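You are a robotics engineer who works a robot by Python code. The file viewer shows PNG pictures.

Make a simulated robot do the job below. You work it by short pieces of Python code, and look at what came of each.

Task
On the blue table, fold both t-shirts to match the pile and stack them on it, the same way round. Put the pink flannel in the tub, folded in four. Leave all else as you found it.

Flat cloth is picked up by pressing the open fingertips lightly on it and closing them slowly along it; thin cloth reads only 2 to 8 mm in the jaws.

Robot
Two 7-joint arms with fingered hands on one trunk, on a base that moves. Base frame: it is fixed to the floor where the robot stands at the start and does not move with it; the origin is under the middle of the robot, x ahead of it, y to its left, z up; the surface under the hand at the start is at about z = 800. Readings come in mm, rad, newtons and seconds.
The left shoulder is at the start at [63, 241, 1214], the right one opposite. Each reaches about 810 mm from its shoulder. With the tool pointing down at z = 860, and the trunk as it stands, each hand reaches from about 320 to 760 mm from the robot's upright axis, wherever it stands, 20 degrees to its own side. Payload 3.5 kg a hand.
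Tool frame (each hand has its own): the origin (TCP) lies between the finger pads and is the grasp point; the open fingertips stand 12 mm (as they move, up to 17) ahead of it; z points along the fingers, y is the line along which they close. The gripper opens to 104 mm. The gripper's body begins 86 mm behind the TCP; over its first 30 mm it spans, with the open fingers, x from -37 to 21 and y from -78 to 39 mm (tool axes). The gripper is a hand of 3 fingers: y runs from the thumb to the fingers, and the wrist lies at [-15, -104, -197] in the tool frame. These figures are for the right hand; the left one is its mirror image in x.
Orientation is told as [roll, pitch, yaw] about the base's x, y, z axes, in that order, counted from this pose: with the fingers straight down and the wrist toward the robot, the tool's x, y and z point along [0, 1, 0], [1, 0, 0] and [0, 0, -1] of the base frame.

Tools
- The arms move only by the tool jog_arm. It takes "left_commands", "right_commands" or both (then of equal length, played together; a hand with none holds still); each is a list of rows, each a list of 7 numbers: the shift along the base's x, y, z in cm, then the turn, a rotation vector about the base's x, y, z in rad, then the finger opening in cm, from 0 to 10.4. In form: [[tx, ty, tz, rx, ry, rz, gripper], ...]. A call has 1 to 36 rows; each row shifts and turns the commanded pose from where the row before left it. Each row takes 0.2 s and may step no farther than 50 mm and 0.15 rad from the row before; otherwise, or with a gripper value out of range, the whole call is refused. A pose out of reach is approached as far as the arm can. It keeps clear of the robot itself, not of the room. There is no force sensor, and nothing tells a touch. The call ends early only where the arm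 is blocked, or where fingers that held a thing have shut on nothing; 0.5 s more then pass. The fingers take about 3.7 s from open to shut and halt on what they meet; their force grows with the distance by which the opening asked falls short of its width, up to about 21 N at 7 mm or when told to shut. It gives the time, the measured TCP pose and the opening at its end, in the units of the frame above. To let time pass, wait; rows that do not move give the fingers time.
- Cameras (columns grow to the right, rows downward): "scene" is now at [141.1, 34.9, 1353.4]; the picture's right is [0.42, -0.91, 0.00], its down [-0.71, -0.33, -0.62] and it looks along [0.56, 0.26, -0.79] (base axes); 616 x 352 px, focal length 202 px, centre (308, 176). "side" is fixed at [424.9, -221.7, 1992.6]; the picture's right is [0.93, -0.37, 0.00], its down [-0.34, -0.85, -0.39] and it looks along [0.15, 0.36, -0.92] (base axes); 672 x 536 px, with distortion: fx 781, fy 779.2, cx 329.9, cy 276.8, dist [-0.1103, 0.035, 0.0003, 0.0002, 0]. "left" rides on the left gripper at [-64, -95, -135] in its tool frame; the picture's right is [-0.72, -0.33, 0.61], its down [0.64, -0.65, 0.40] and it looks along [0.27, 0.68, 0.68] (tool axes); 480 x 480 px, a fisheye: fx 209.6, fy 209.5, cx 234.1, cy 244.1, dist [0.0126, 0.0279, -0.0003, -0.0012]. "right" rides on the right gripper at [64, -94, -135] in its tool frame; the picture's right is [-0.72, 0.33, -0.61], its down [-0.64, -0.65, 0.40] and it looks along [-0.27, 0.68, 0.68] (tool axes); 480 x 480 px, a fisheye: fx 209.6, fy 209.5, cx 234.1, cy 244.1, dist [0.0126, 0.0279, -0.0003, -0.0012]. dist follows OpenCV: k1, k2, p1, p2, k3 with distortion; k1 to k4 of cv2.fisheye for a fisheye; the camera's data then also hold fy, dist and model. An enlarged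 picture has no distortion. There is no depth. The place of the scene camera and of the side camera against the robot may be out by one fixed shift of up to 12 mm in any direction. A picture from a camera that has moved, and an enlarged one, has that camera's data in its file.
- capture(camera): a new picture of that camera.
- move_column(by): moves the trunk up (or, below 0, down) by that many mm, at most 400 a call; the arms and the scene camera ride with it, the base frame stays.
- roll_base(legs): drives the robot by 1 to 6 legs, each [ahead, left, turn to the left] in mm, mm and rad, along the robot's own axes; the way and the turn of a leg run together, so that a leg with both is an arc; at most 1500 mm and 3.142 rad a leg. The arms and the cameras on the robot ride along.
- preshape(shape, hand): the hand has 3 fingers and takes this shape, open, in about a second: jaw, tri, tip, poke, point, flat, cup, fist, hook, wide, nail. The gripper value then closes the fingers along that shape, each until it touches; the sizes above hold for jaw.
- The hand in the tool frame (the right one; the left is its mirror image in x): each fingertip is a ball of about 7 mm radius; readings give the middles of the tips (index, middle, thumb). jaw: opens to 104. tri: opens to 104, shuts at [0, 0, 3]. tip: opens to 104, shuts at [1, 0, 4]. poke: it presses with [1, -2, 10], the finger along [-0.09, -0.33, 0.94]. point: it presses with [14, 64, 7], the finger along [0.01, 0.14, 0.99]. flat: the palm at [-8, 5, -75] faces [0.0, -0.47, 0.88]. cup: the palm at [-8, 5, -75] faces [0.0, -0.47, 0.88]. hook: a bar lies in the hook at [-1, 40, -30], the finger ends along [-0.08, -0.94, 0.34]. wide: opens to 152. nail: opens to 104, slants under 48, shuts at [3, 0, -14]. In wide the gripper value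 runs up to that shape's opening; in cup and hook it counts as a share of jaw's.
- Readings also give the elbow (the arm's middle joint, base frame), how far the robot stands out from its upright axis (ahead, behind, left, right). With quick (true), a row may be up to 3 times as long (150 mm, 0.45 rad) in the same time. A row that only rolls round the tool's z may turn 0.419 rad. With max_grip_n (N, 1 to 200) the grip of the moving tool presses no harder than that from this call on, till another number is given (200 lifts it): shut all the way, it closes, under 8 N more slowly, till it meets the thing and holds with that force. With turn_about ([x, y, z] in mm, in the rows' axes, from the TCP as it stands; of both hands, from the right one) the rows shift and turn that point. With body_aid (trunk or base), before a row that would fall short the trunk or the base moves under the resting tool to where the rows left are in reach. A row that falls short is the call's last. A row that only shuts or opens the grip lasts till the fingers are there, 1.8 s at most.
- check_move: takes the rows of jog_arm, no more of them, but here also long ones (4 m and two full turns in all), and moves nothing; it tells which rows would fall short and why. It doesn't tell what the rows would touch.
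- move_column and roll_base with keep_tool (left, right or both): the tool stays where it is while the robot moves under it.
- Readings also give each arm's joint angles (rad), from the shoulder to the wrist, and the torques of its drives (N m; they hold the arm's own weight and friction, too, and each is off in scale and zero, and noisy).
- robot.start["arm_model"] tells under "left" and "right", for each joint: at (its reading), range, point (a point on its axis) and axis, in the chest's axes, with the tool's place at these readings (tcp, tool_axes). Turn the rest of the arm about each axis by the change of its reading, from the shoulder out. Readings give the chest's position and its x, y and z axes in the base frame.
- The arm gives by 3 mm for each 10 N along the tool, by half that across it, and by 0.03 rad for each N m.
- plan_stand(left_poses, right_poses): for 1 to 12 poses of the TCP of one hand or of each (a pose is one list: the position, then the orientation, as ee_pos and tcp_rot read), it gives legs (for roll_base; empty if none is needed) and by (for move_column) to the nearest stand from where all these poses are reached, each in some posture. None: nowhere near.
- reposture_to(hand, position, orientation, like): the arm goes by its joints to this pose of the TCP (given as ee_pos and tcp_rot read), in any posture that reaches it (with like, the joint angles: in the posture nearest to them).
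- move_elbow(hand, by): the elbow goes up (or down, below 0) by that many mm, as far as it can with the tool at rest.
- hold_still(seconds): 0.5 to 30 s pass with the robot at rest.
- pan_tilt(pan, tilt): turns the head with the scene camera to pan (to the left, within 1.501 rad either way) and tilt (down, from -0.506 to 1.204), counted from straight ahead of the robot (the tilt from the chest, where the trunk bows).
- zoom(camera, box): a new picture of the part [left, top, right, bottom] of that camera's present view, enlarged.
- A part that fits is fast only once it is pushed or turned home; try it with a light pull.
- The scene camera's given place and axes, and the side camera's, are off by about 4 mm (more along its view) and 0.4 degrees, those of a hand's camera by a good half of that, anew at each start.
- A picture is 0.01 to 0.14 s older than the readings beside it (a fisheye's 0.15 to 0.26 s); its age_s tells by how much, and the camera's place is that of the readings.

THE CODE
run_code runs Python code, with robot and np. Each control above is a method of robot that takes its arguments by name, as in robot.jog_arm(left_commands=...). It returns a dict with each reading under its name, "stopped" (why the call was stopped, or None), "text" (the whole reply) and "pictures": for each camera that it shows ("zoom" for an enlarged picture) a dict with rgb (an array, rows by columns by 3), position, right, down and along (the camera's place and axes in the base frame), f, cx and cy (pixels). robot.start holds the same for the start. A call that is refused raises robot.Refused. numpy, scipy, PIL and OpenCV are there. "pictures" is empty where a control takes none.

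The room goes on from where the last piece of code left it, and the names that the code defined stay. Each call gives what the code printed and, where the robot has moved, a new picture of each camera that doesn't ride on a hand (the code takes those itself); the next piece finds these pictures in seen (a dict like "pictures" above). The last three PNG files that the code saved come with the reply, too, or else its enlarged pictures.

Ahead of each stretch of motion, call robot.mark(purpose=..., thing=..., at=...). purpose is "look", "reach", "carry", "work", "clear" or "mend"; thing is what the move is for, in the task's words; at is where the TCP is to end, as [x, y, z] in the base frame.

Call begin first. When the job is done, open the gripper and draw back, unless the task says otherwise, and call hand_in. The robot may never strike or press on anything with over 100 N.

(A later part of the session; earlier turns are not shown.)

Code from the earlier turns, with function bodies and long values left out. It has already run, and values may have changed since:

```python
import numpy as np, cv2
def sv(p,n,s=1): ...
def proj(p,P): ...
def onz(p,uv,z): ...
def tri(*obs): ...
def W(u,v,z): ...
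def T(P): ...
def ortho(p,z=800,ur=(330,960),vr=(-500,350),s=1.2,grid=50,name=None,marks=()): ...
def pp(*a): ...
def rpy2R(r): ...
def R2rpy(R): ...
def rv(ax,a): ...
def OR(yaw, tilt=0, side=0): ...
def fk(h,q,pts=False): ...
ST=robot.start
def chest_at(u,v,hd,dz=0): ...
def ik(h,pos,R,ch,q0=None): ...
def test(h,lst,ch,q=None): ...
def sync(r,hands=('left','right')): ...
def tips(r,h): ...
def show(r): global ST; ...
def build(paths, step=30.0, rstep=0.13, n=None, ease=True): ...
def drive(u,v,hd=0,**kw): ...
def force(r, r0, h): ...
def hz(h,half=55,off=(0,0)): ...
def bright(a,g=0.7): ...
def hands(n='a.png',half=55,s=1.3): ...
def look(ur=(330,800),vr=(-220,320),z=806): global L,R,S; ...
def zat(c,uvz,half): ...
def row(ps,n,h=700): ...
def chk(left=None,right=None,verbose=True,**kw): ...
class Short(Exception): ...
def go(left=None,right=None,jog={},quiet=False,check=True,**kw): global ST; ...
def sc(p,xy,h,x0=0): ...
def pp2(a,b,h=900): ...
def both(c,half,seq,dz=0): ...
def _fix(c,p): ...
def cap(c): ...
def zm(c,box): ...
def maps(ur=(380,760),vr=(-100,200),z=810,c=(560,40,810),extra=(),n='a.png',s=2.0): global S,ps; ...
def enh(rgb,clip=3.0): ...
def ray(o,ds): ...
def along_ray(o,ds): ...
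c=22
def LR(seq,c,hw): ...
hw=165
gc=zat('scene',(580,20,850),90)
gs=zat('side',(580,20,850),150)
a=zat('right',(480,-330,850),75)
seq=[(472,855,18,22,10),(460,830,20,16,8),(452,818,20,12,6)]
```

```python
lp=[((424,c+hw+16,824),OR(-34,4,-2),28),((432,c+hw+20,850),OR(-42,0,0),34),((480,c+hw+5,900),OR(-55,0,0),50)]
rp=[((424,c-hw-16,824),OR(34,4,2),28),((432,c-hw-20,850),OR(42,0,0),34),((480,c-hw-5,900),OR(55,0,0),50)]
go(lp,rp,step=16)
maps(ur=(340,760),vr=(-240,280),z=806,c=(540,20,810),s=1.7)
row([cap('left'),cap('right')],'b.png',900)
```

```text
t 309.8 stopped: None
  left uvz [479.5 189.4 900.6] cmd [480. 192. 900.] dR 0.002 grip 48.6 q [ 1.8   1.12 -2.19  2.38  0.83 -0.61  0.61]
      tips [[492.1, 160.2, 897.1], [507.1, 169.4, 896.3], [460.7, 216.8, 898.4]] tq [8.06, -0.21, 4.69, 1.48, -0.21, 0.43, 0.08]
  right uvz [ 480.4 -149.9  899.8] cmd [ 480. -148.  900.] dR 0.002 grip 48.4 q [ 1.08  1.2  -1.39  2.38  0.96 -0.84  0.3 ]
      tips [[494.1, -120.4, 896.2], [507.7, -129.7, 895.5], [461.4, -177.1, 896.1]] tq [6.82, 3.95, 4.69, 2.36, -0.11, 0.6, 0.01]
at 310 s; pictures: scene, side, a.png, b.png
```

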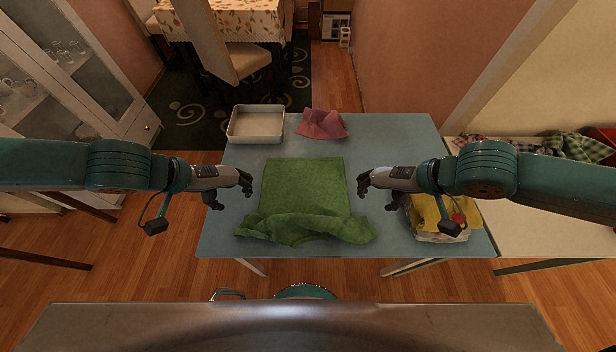

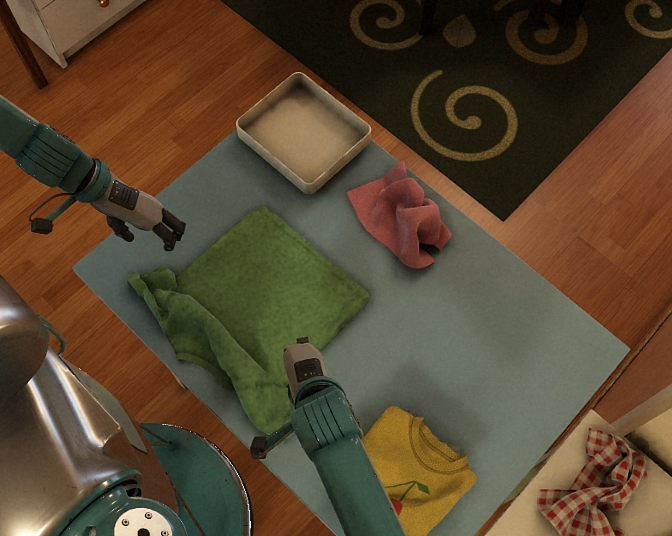

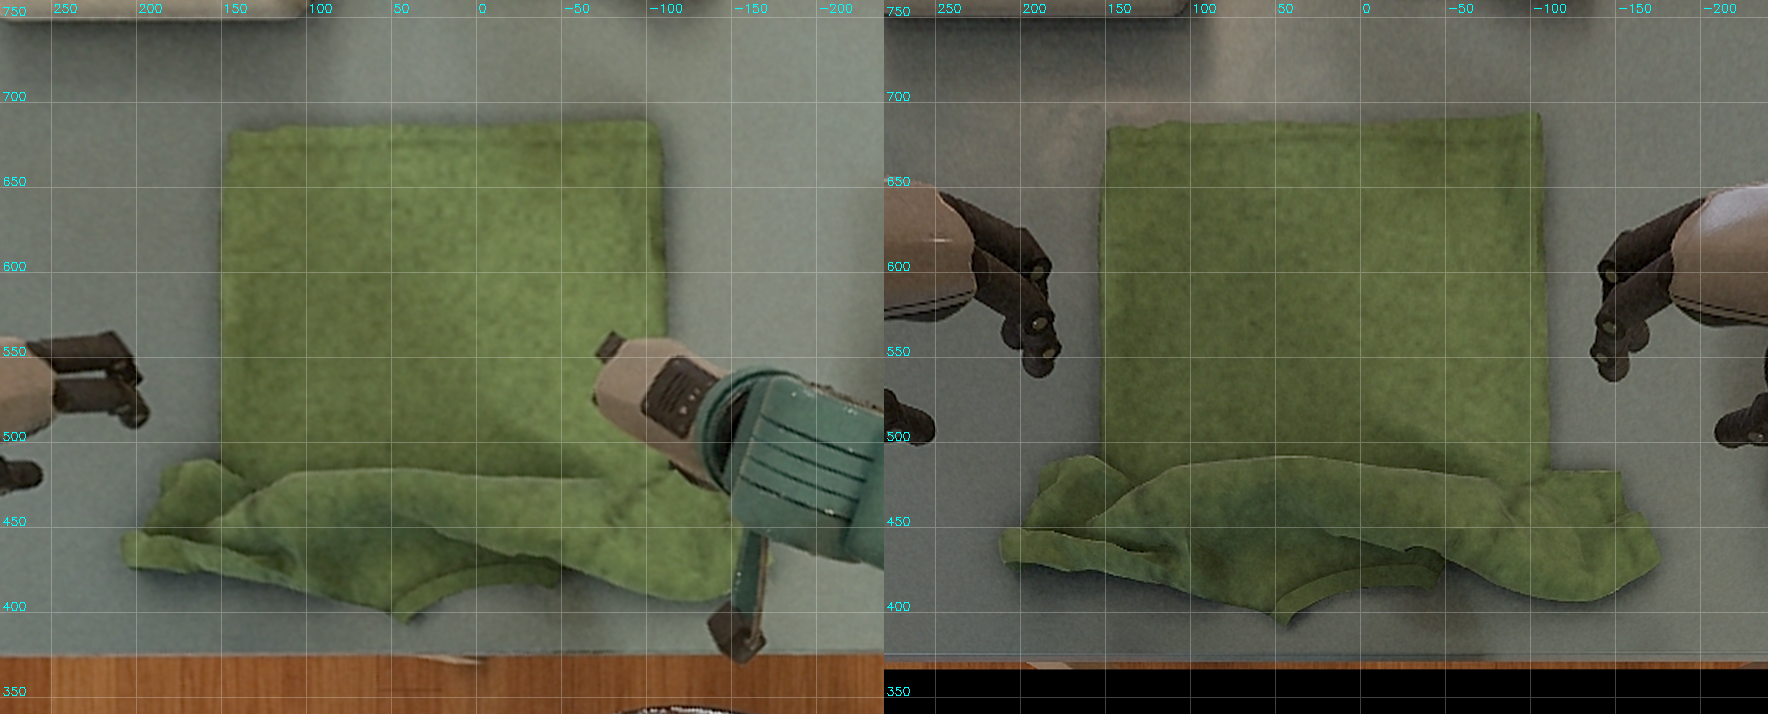

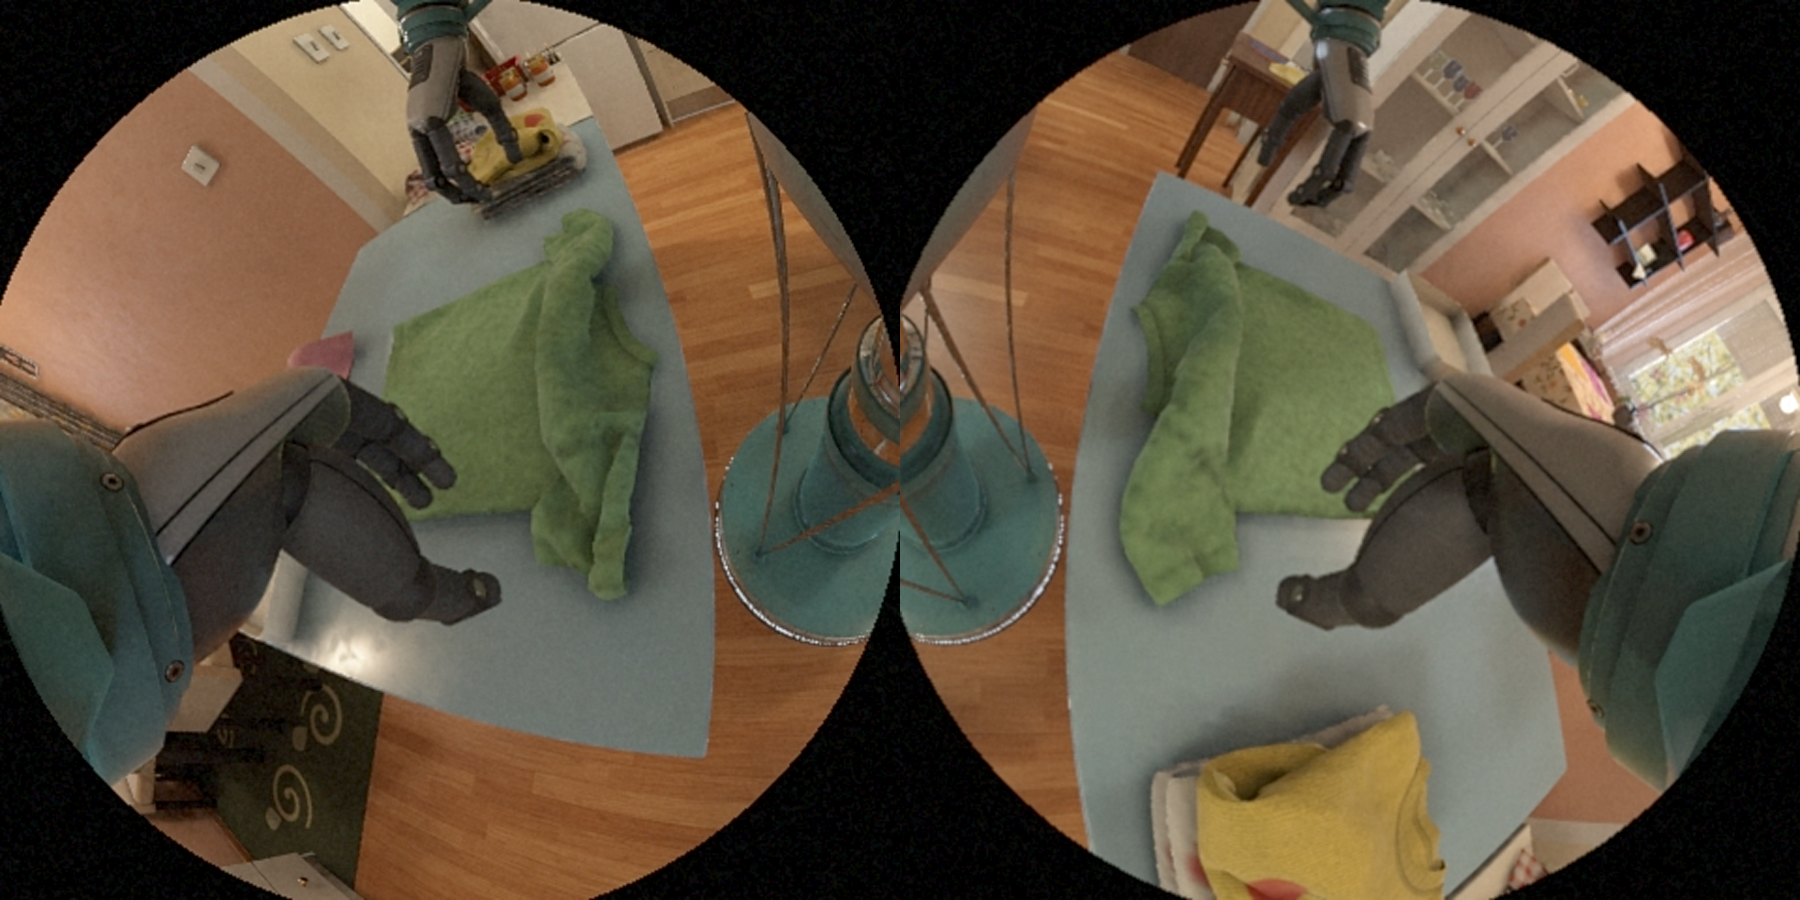

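```python
robot.mark(purpose='reach',thing='green t-shirt',at=W(625,22,812).tolist())
lp=[((570,90,895),OR(-75,0,0),75),((625,22,845),OR(-85,0,0),84),((625,22,813),OR(-85,0,0),84)]
rp=[((440,-50,895),OR(75,0,0),50),((423,14,850),OR(88,0,0),50),((423,14,813),OR(88,0,0),50)]
go(lp,rp,step=22)
hands('b.png',80,1.0)
```

```text
t 313.0 stopped: None
  left uvz [624.4  19.3 813.9] cmd [625.  22. 813.] dR 0.005 grip 85.8 q [ 1.44  0.3  -1.87  1.25  1.94 -0.61 -0.8 ]
      tips [[622.8, -30.2, 810.3], [639.4, -29.3, 809.5], [620.2, 68.7, 811.0]] tq [14.97, -0.06, 5.02, 0.05, 0.24, 0.36, 0.05]
  right uvz [423.2  12.4 813.8] cmd [423.  14. 813.] dR 0.006 grip 48.4 q [ 1.03  0.61 -1.6   2.09  0.9  -0.84 -0.02]
      tips [[419.2, 43.7, 810.4], [435.3, 44.2, 809.6], [422.0, -20.8, 810.1]] tq [7.93, 1.5, 3.68, 2.72, 0.01, 0.5, -0.08]
at 313 s; pictures: scene, side, b.png
```

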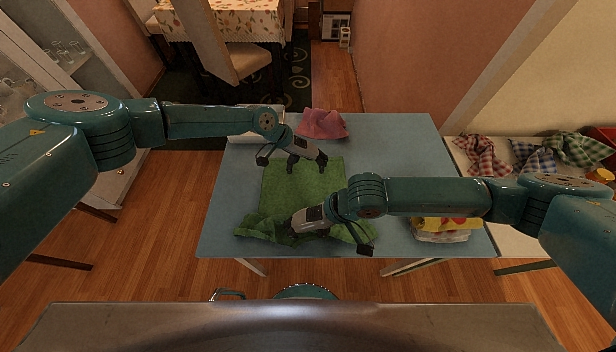

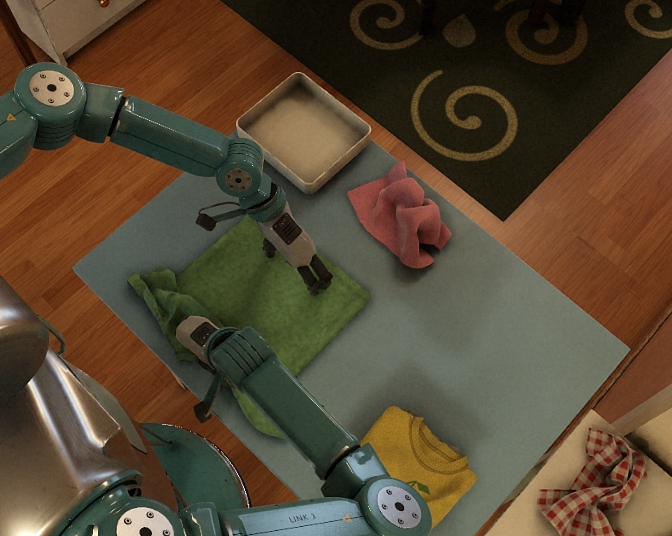

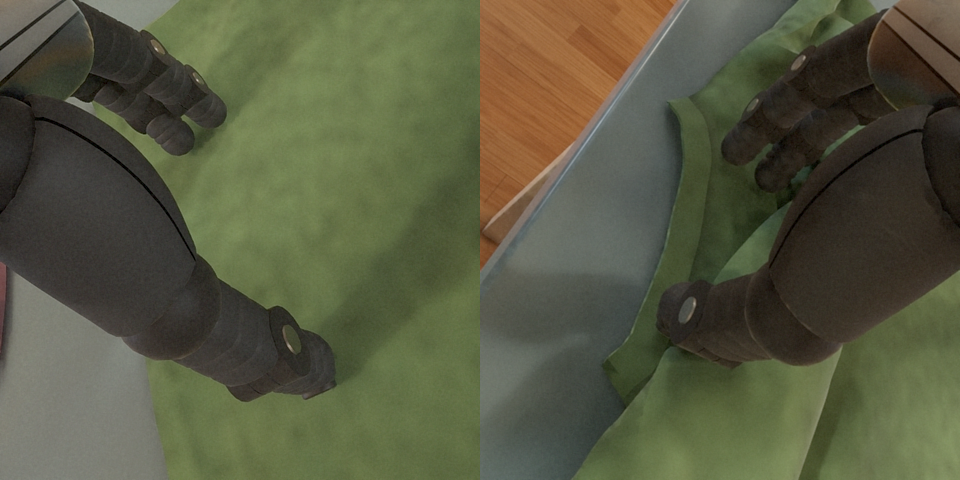

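```python
robot.mark(purpose='work',thing='green t-shirt',at=W(676,22,811.5).tolist())
go([((627,22,811.5),None,84),((676,22,811.5),OR(-83,0,0),84)],[((423,14,811.5),None,50),((423,14,811.5),None,50)],step=9)
maps(ur=(340,760),vr=(-240,280),z=806,c=(540,20,810),s=1.7)
row([cap('left'),cap('right')],'b.png',900)
```

```text
t 315.1 stopped: None
  left uvz [675.1  19.2 813. ] cmd [676.   22.  811.5] dR 0.003 grip 85.4 q [ 1.37  0.18 -1.74  0.91  2.02 -0.76 -1.  ]
      tips [[675.3, -30.3, 809.4], [691.8, -28.8, 808.6], [669.1, 68.4, 810.1]] tq [14.98, -0.4, 3.64, 0.18, 0.07, 0.3, 0.06]
  right uvz [423.   12.9 813.5] cmd [423.   14.  811.5] dR 0.010 grip 50.6 q [ 1.03  0.61 -1.6   2.09  0.9  -0.84 -0.02]
      tips [[418.4, 45.5, 809.3], [435.1, 44.7, 809.4], [421.9, -21.1, 810.8]] tq [7.35, 1.8, 2.98, 2.52, 0.09, 0.21, -0.1]
at 315 s; pictures: scene, side, a.png, b.png
```

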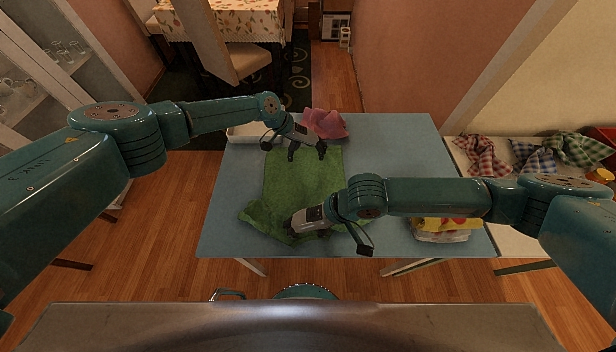

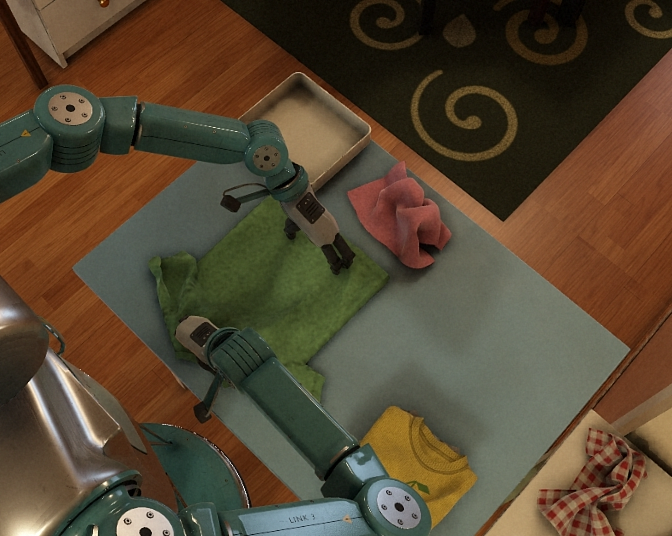

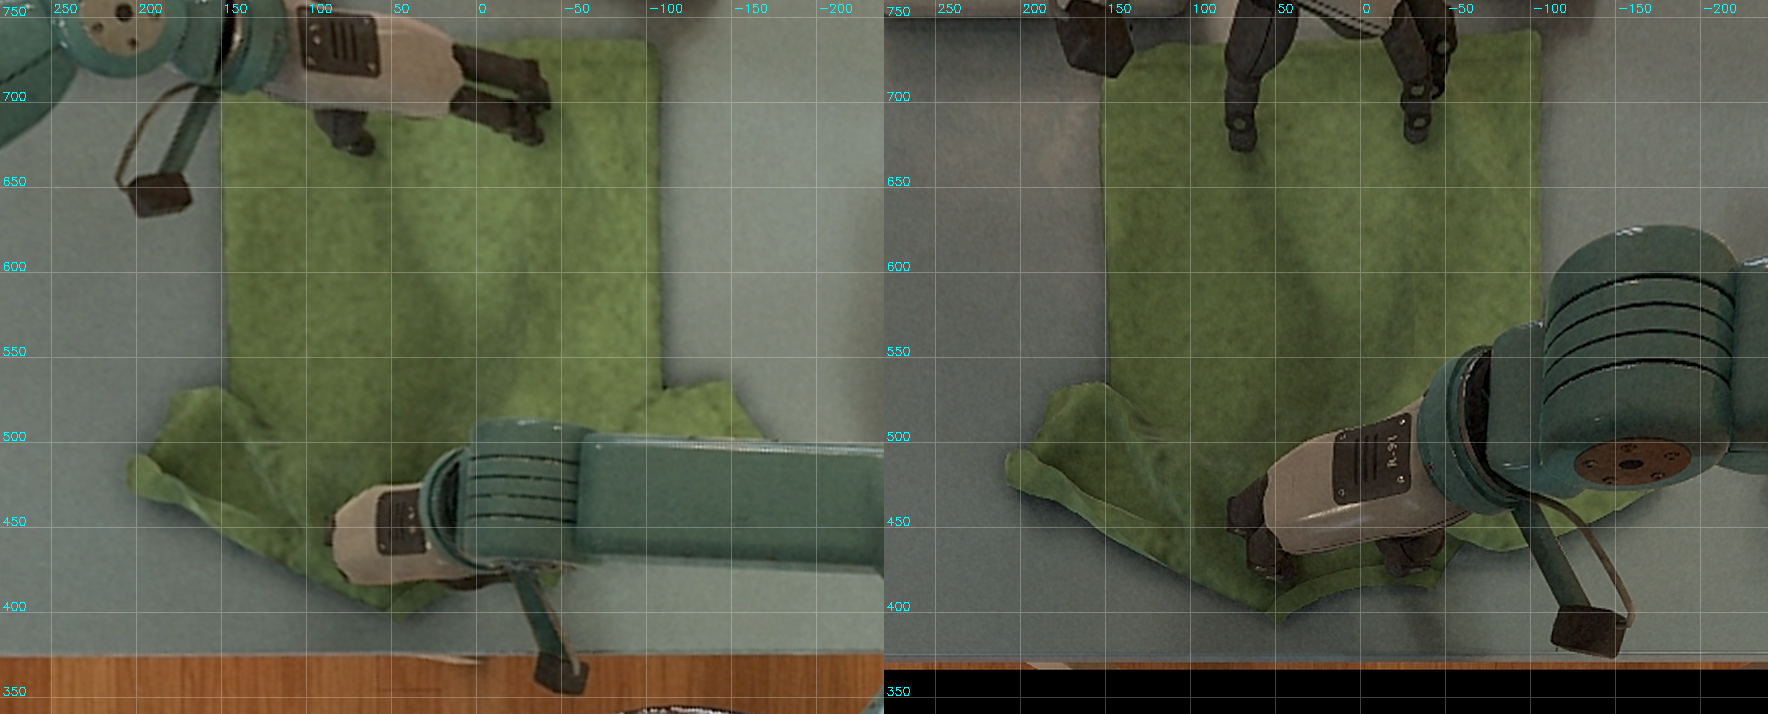

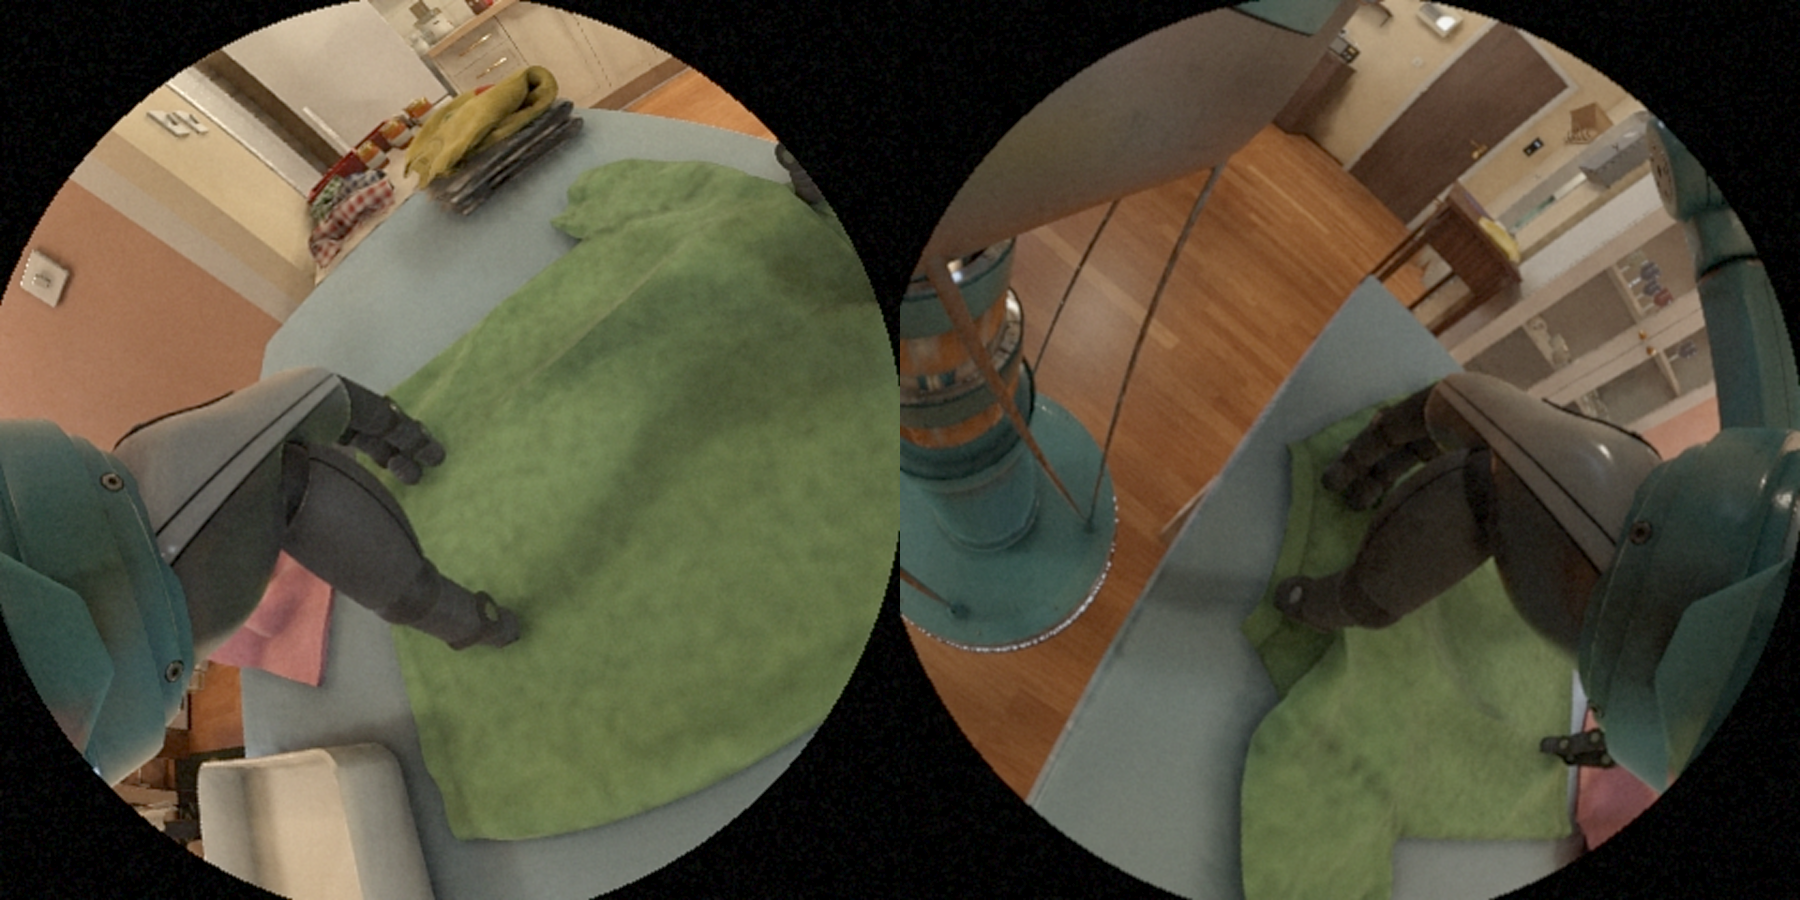

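```python
robot.mark(purpose='work',thing='green t-shirt',at=W(415,31,811.5).tolist())
go(right=[((415,31,811.5),OR(77,0,0),50)],n=5)
maps(ur=(340,760),vr=(-240,280),z=806,c=(540,20,810),s=1.7)
row([cap('left'),cap('right')],'b.png',900)
```

```text
t 316.5 stopped: None
  left uvz [675.2  19.2 812.9] cmd [676.   22.  811.5] dR 0.003 grip 85.1 q [ 1.37  0.18 -1.74  0.91  2.02 -0.76 -1.  ]
      tips [[675.5, -30.3, 809.2], [692.0, -28.7, 808.4], [669.2, 68.5, 810.1]] tq [14.97, -0.16, 3.67, -0.29, 0.12, 0.15, 0.01]
  right uvz [415.2  29.3 813.1] cmd [415.   31.  811.5] dR 0.007 grip 50.6 q [ 0.93  0.56 -1.56  2.14  0.65 -0.95  0.28]
      tips [[416.7, 62.2, 808.8], [434.2, 59.3, 809.0], [408.0, -3.4, 809.9]] tq [6.55, 0.74, 2.72, 2.25, -0.02, 0.05, -0.05]
at 317 s; pictures: scene, side, a.png, b.png
```

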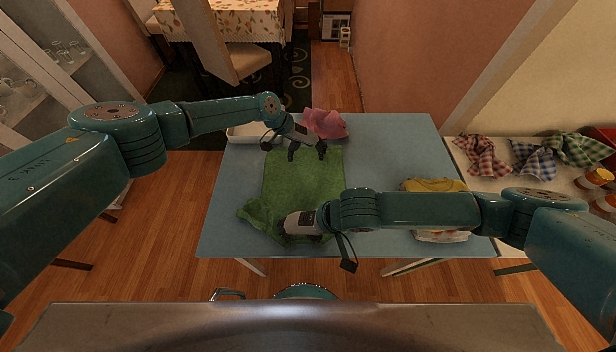

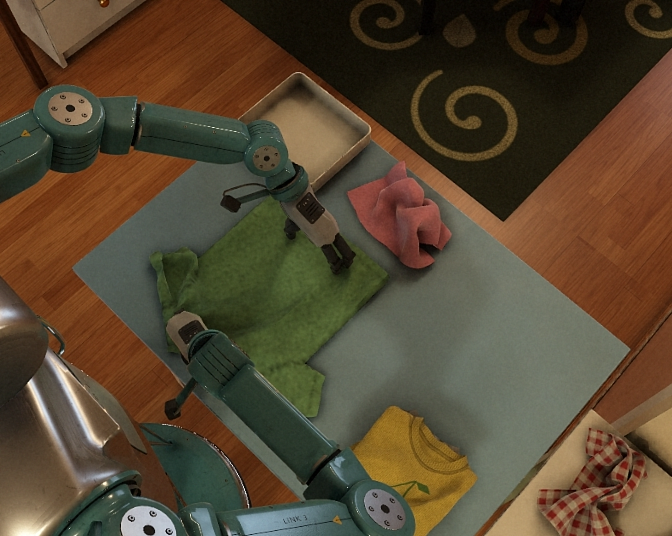

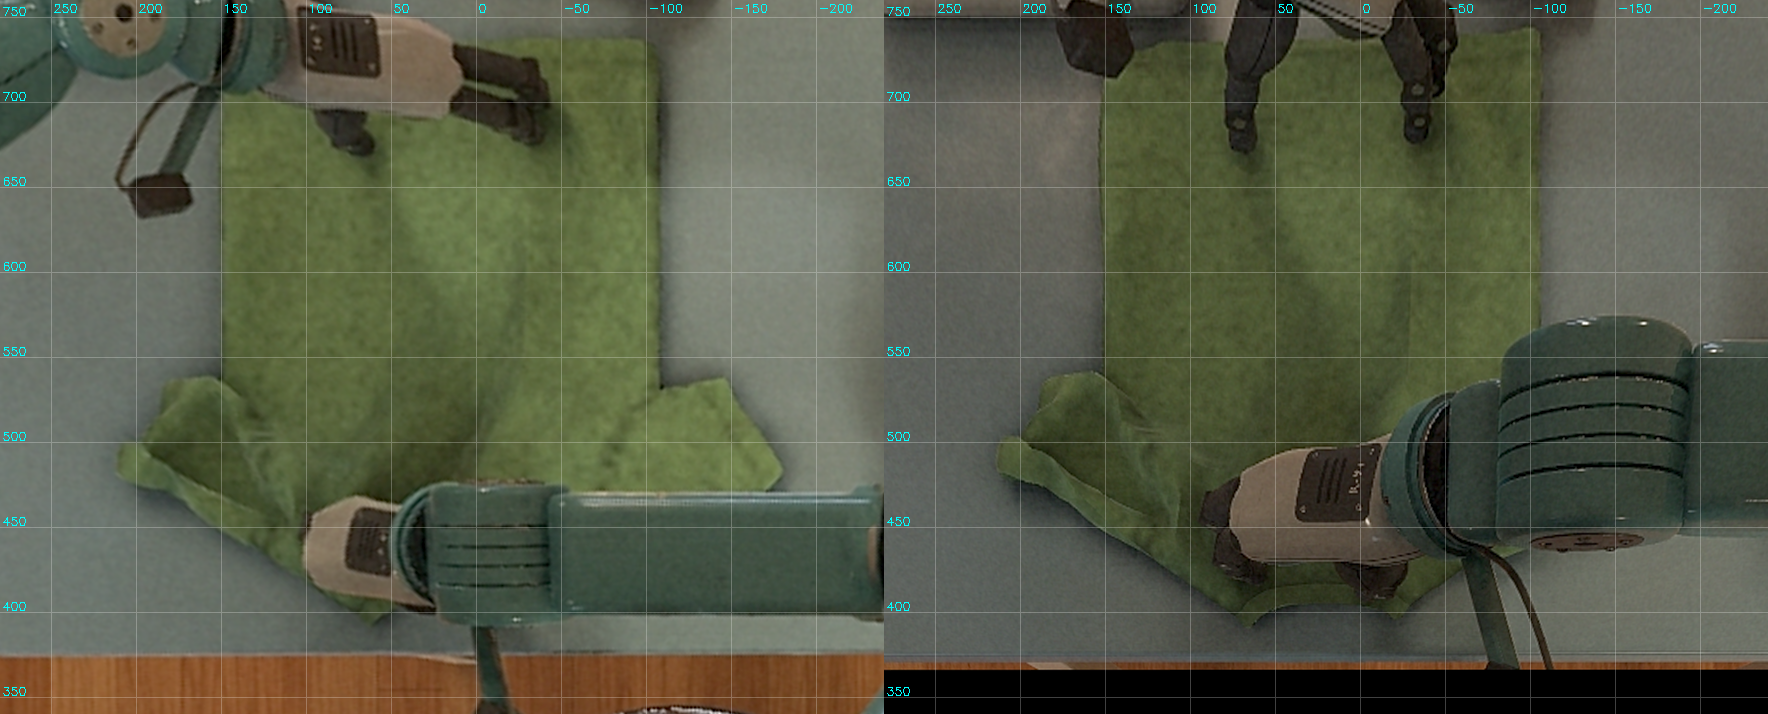

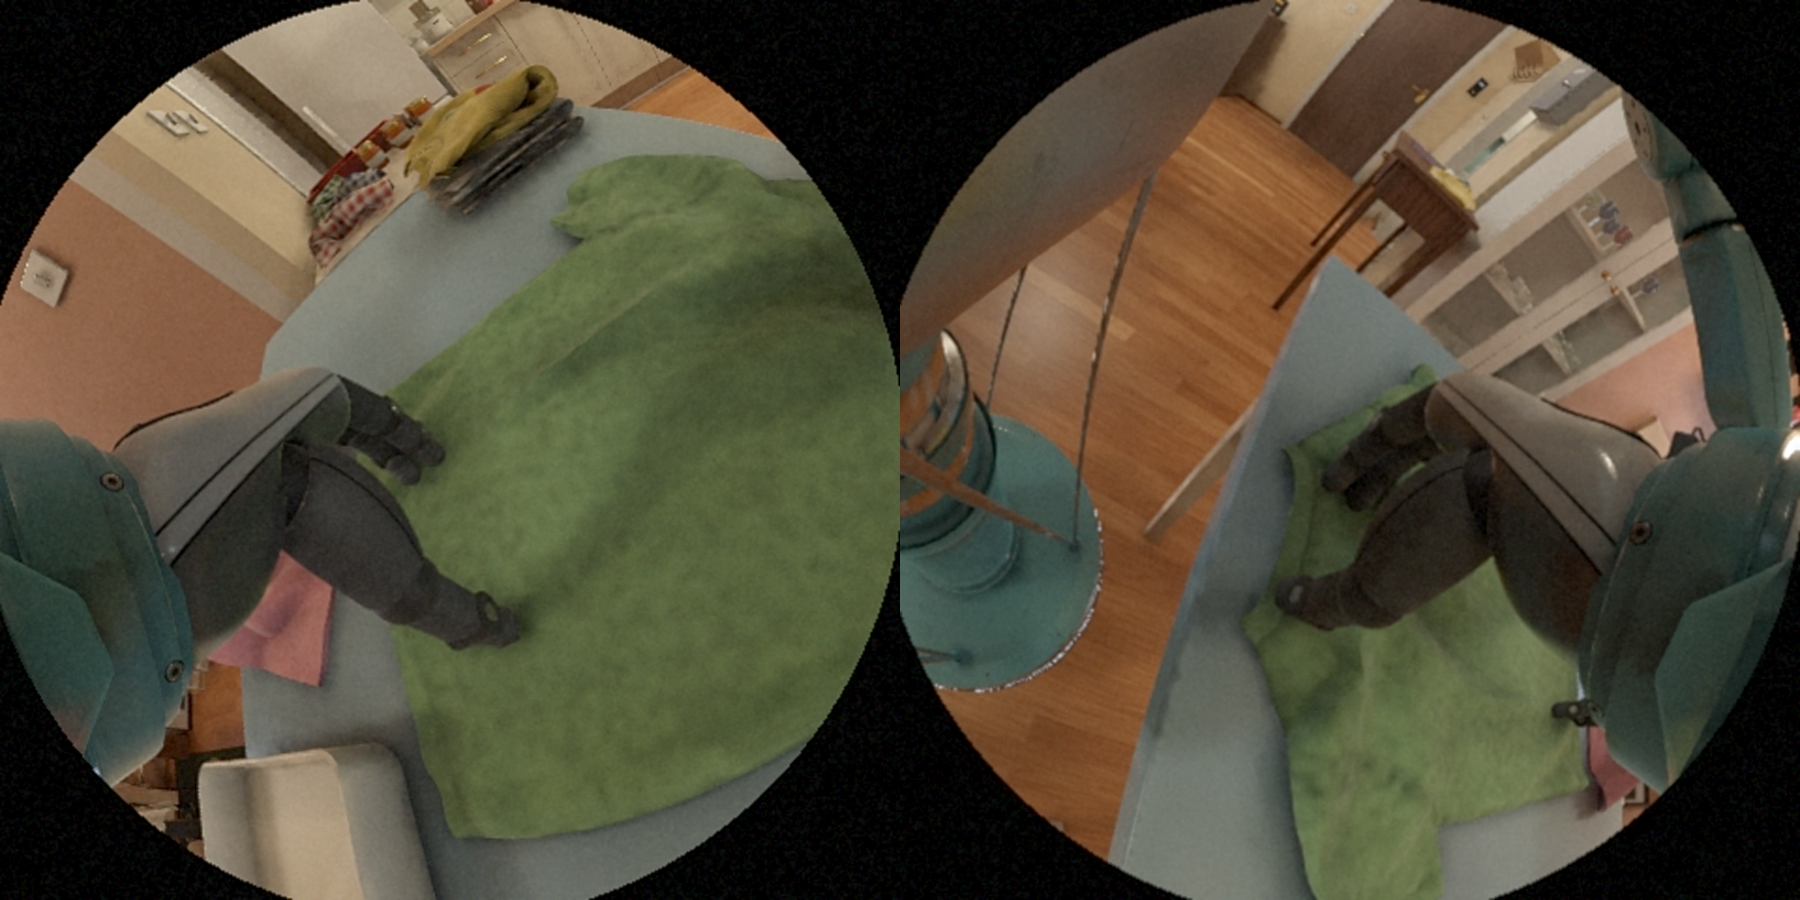

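```python
robot.mark(purpose='reach',thing='green t-shirt',at=W(715,-93,845).tolist())
lp=[((674,24,850),OR(-83,0,0),70),((640,50,890),OR(-83,0,0),55),((560,50,900),OR(-83,0,0),40),((492,-70,890),OR(-84,0,0),32),((485,-163,845),OR(-85,-1,0),32)]
rp=[((418,28,850),OR(77,0,0),48),((450,-40,895),OR(78,0,0),42),((570,-170,905),OR(78,0,0),36),((700,-125,885),OR(80,0,0),32),((715,-93,845),OR(80,2,0),32)]
go(lp,rp,step=30)
maps(ur=(360,760),vr=(-240,240),z=805,c=(560,0,810),s=1.85)
sv(np.hstack([ortho(cap('left'),z=805,ur=(400,580),vr=(-230,-60),s=4,grid=25),ortho(cap('right'),z=805,ur=(600,780),vr=(-170,0),s=4,grid=25)]),'b.png')
```

```text
t 321.2 stopped: None
  left uvz [ 484.6 -165.4  845.7] cmd [ 485. -163.  845.] dR 0.002 grip 33.0 q [ 1.44 -0.1  -1.85  1.44  1.22 -0.67  0.2 ]
      tips [[481.0, -188.4, 841.5], [497.8, -187.2, 840.9], [482.7, -141.5, 843.1]] tq [13.4, -1.62, 5.85, 1.0, -0.05, 0.57, 0.06]
  right uvz [714.9 -95.  844.8] cmd [715. -93. 845.] dR 0.003 grip 33.7 q [ 1.26  0.39 -1.3   0.88  1.82 -1.04 -1.15]
      tips [[713.3, -71.7, 841.5], [729.7, -74.6, 841.3], [711.0, -118.6, 841.1]] tq [15.55, 1.52, 4.12, 1.98, 0.51, 0.24, -0.02]
at 321 s; pictures: scene, side, a.png, b.png
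```

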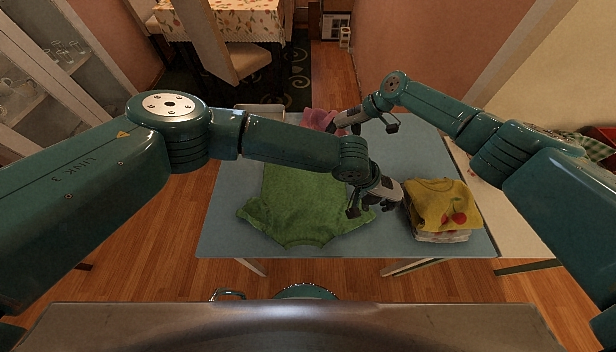

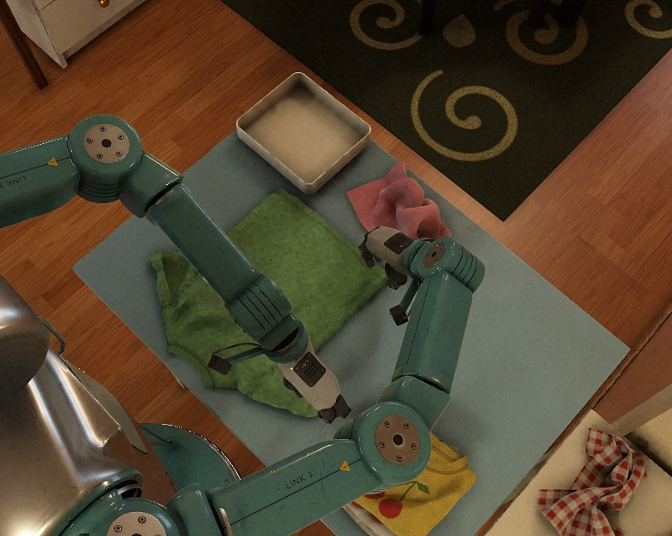

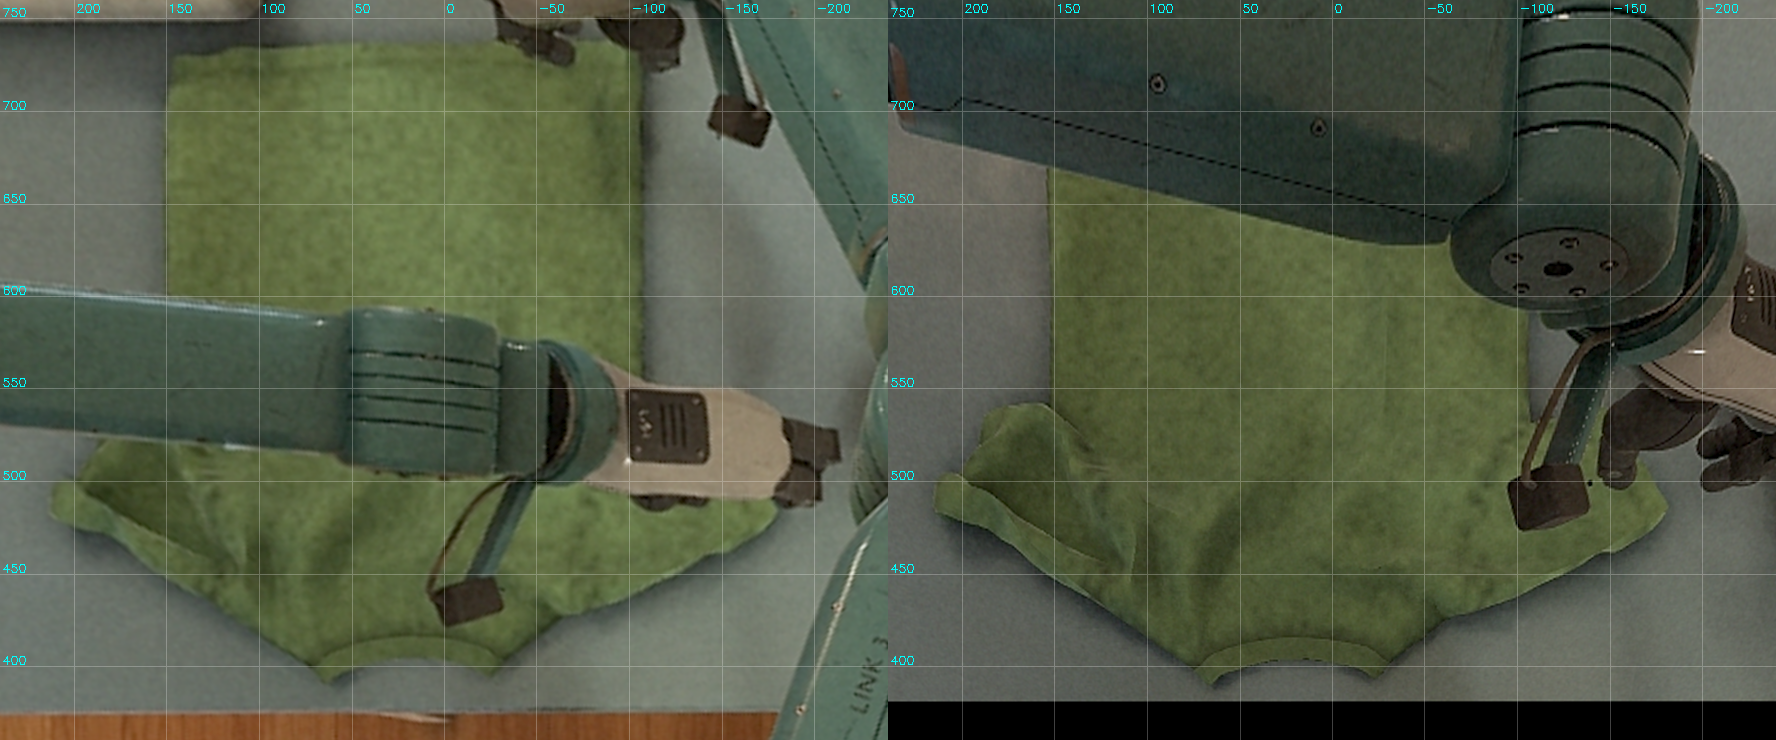

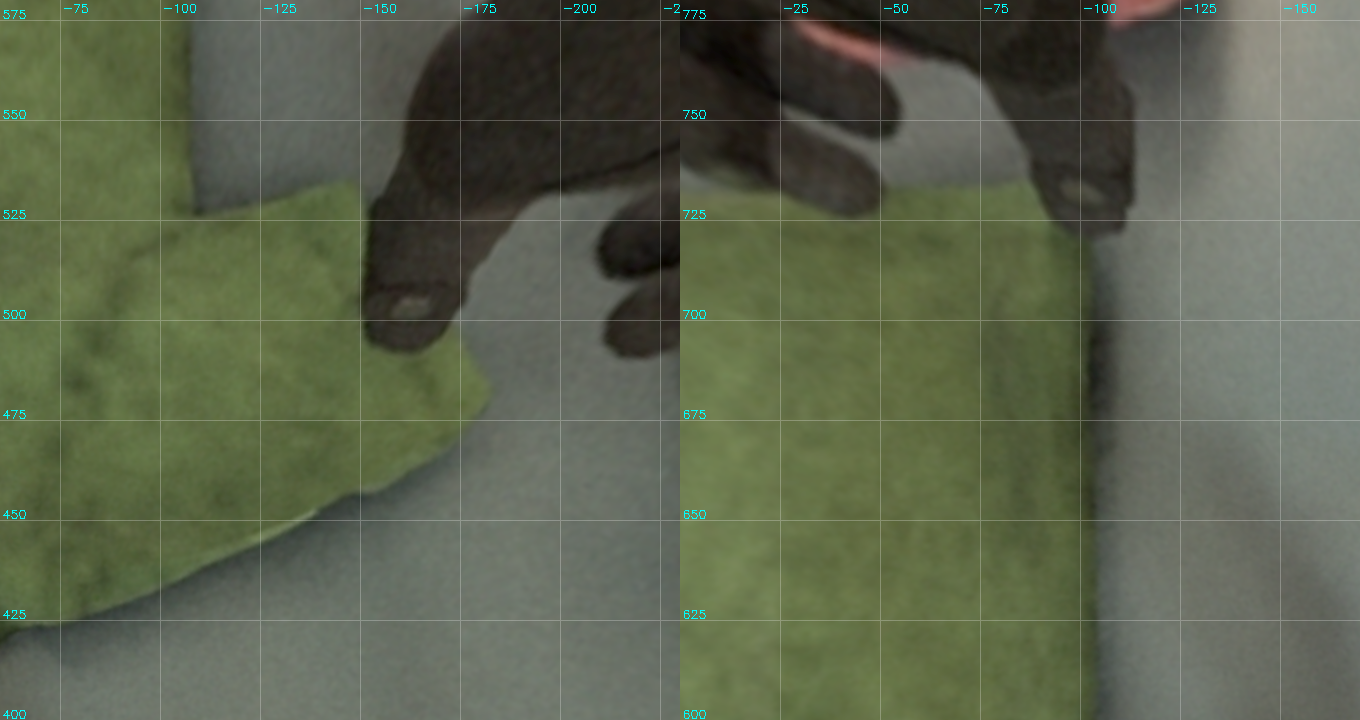

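```python
go([((485,-167,824),None,32),((485,-167,811.5),None,32)],[((711,-91,824),None,32),((711,-91,811.5),None,32)],step=12)
a=[hz('left',65),hz('right',65)]
go([((484,-154,811),OR(-85,0,0),0)],[((713,-79,811),None,0)],n=8,ease=False,jog=dict(max_grip_n=11))
b=[hz('left',65),hz('right',65)]
sv(bright(np.vstack([np.hstack([p['rgb'] for p in a]),np.hstack([p['rgb'] for p in b])])),'a.png',1.0)
```

```text
t 322.7 stopped: None
  left uvz [ 484.7 -169.3  813.2] cmd [ 485.  -167.   811.5] dR 0.003 grip 33.0 q [ 1.25 -0.11 -1.75  1.35  1.12 -0.73  0.08]
      tips [[481.1, -192.3, 809.0], [498.0, -191.1, 808.4], [482.8, -145.4, 810.6]] tq [11.71, -3.11, 4.53, 1.46, 0.06, 0.46, 0.05]
  right uvz [711.1 -93.2 812.6] cmd [711.  -91.  811.5] dR 0.003 grip 33.9 q [ 1.21  0.34 -1.29  0.79  1.83 -1.01 -1.23]
      tips [[709.6, -69.9, 809.3], [726.0, -72.8, 809.1], [707.2, -116.8, 808.8]] tq [13.96, 1.13, 2.85, 1.72, 0.2, 0.17, -0.03]
t 324.8 stopped: None
  left uvz [ 483.7 -156.4  811.7] cmd [ 484. -154.  811.] dR 0.002 grip 12.3 q [ 1.15 -0.04 -1.63  1.41  1.03 -0.81  0.02]
      tips [[478.2, -165.8, 809.4], [495.3, -165.7, 808.6], [482.0, -150.6, 811.8]] tq [12.33, -3.48, 5.34, 2.01, 0.1, 0.42, 0.0]
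  right uvz [713.4 -81.5 811.9] cmd [713. -79. 811.] dR 0.002 grip 9.7 q [ 1.22  0.31 -1.29  0.76  1.82 -1.   -1.22]
      tips [[708.8, -71.7, 809.0], [726.1, -73.7, 809.4], [711.0, -87.6, 810.5]] tq [13.62, 0.04, 2.89, 1.68, 0.3, 0.19, -0.06]
at 325 s; pictures: scene, side, a.png
```

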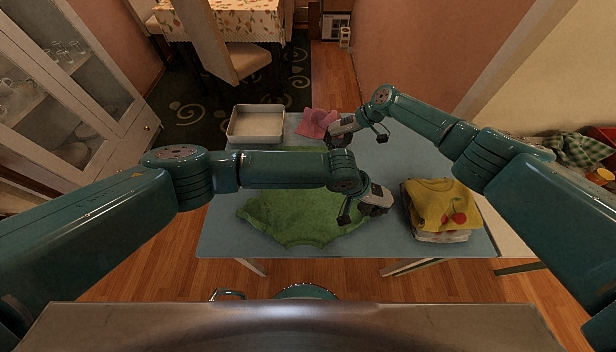

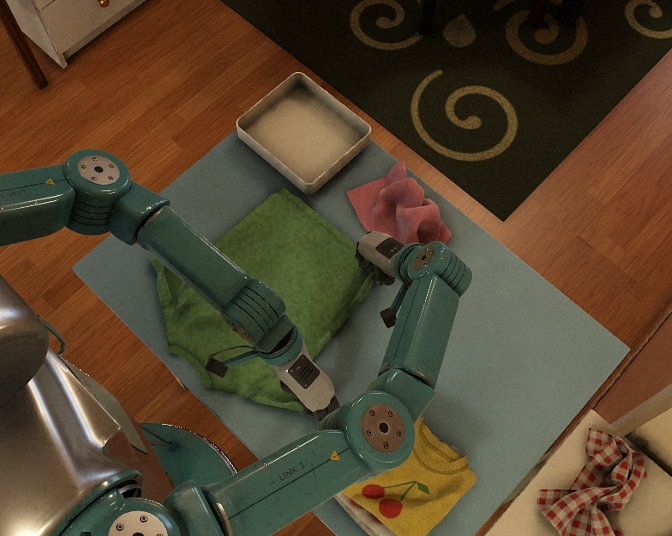

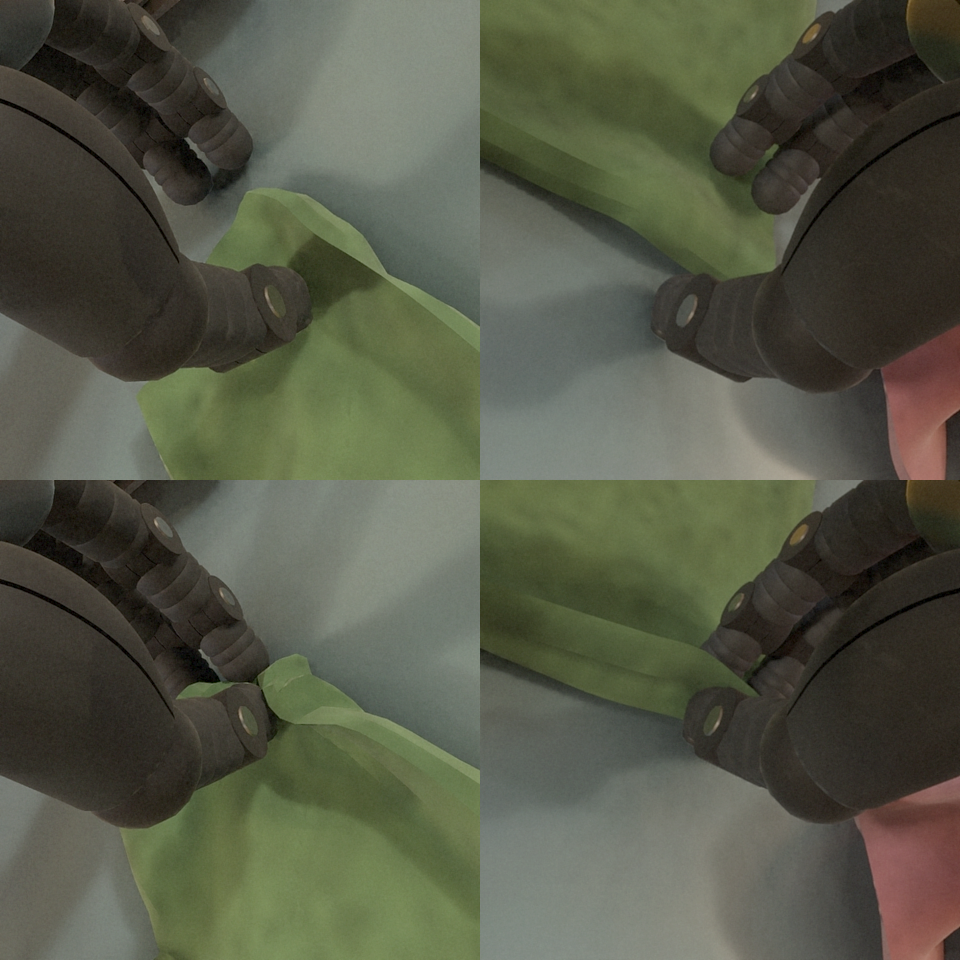

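```python
sync(ST)
robot.mark(purpose='work',thing='green t-shirt',at=W(484,15,850).tolist())
lp=[((484,-143,853),OR(-85,5,0),0),((484,-88,892),OR(-86,12,0),0),((484,-28,880),OR(-87,20,0),0),((484,12,852),OR(-88,26,0),0)]
rp=[((713,-78,827),OR(80,-2,0),0),((712,-63,842),OR(79,-7,0),0),((712,-46,839),OR(78,-12,0),0),((712,-35,829),OR(78,-16,0),0)]
go(lp,rp,step=18)
maps(ur=(360,760),vr=(-130,170),z=810,c=(560,0,810),s=2,extra=('right',))
row([cap('left'),cap('right')],'b.png',900)
```

```text
t 328.0 stopped: None
  left uvz [484.6  12.4 852. ] cmd [484.  12. 852.] dR 0.011 grip 3.5 q [ 1.02  0.72 -1.54  1.9   1.72 -0.37 -0.88]
      tips [[479.0, 3.0, 851.4], [494.5, 7.0, 853.5], [484.2, 15.7, 849.2]] tq [10.36, 1.48, 4.99, 2.68, 0.26, 0.34, 0.06]
  right uvz [711.9 -34.7 828.2] cmd [712. -35. 829.] dR 0.003 grip 6.8 q [ 1.36  0.06 -1.47  0.63  1.59 -1.1  -0.88]
      tips [[707.4, -26.1, 822.7], [723.7, -30.0, 823.8], [709.3, -40.9, 828.8]] tq [16.18, -0.19, 3.19, 1.3, 0.26, 0.24, -0.03]
at 328 s; pictures: scene, side, a.png, b.png
```

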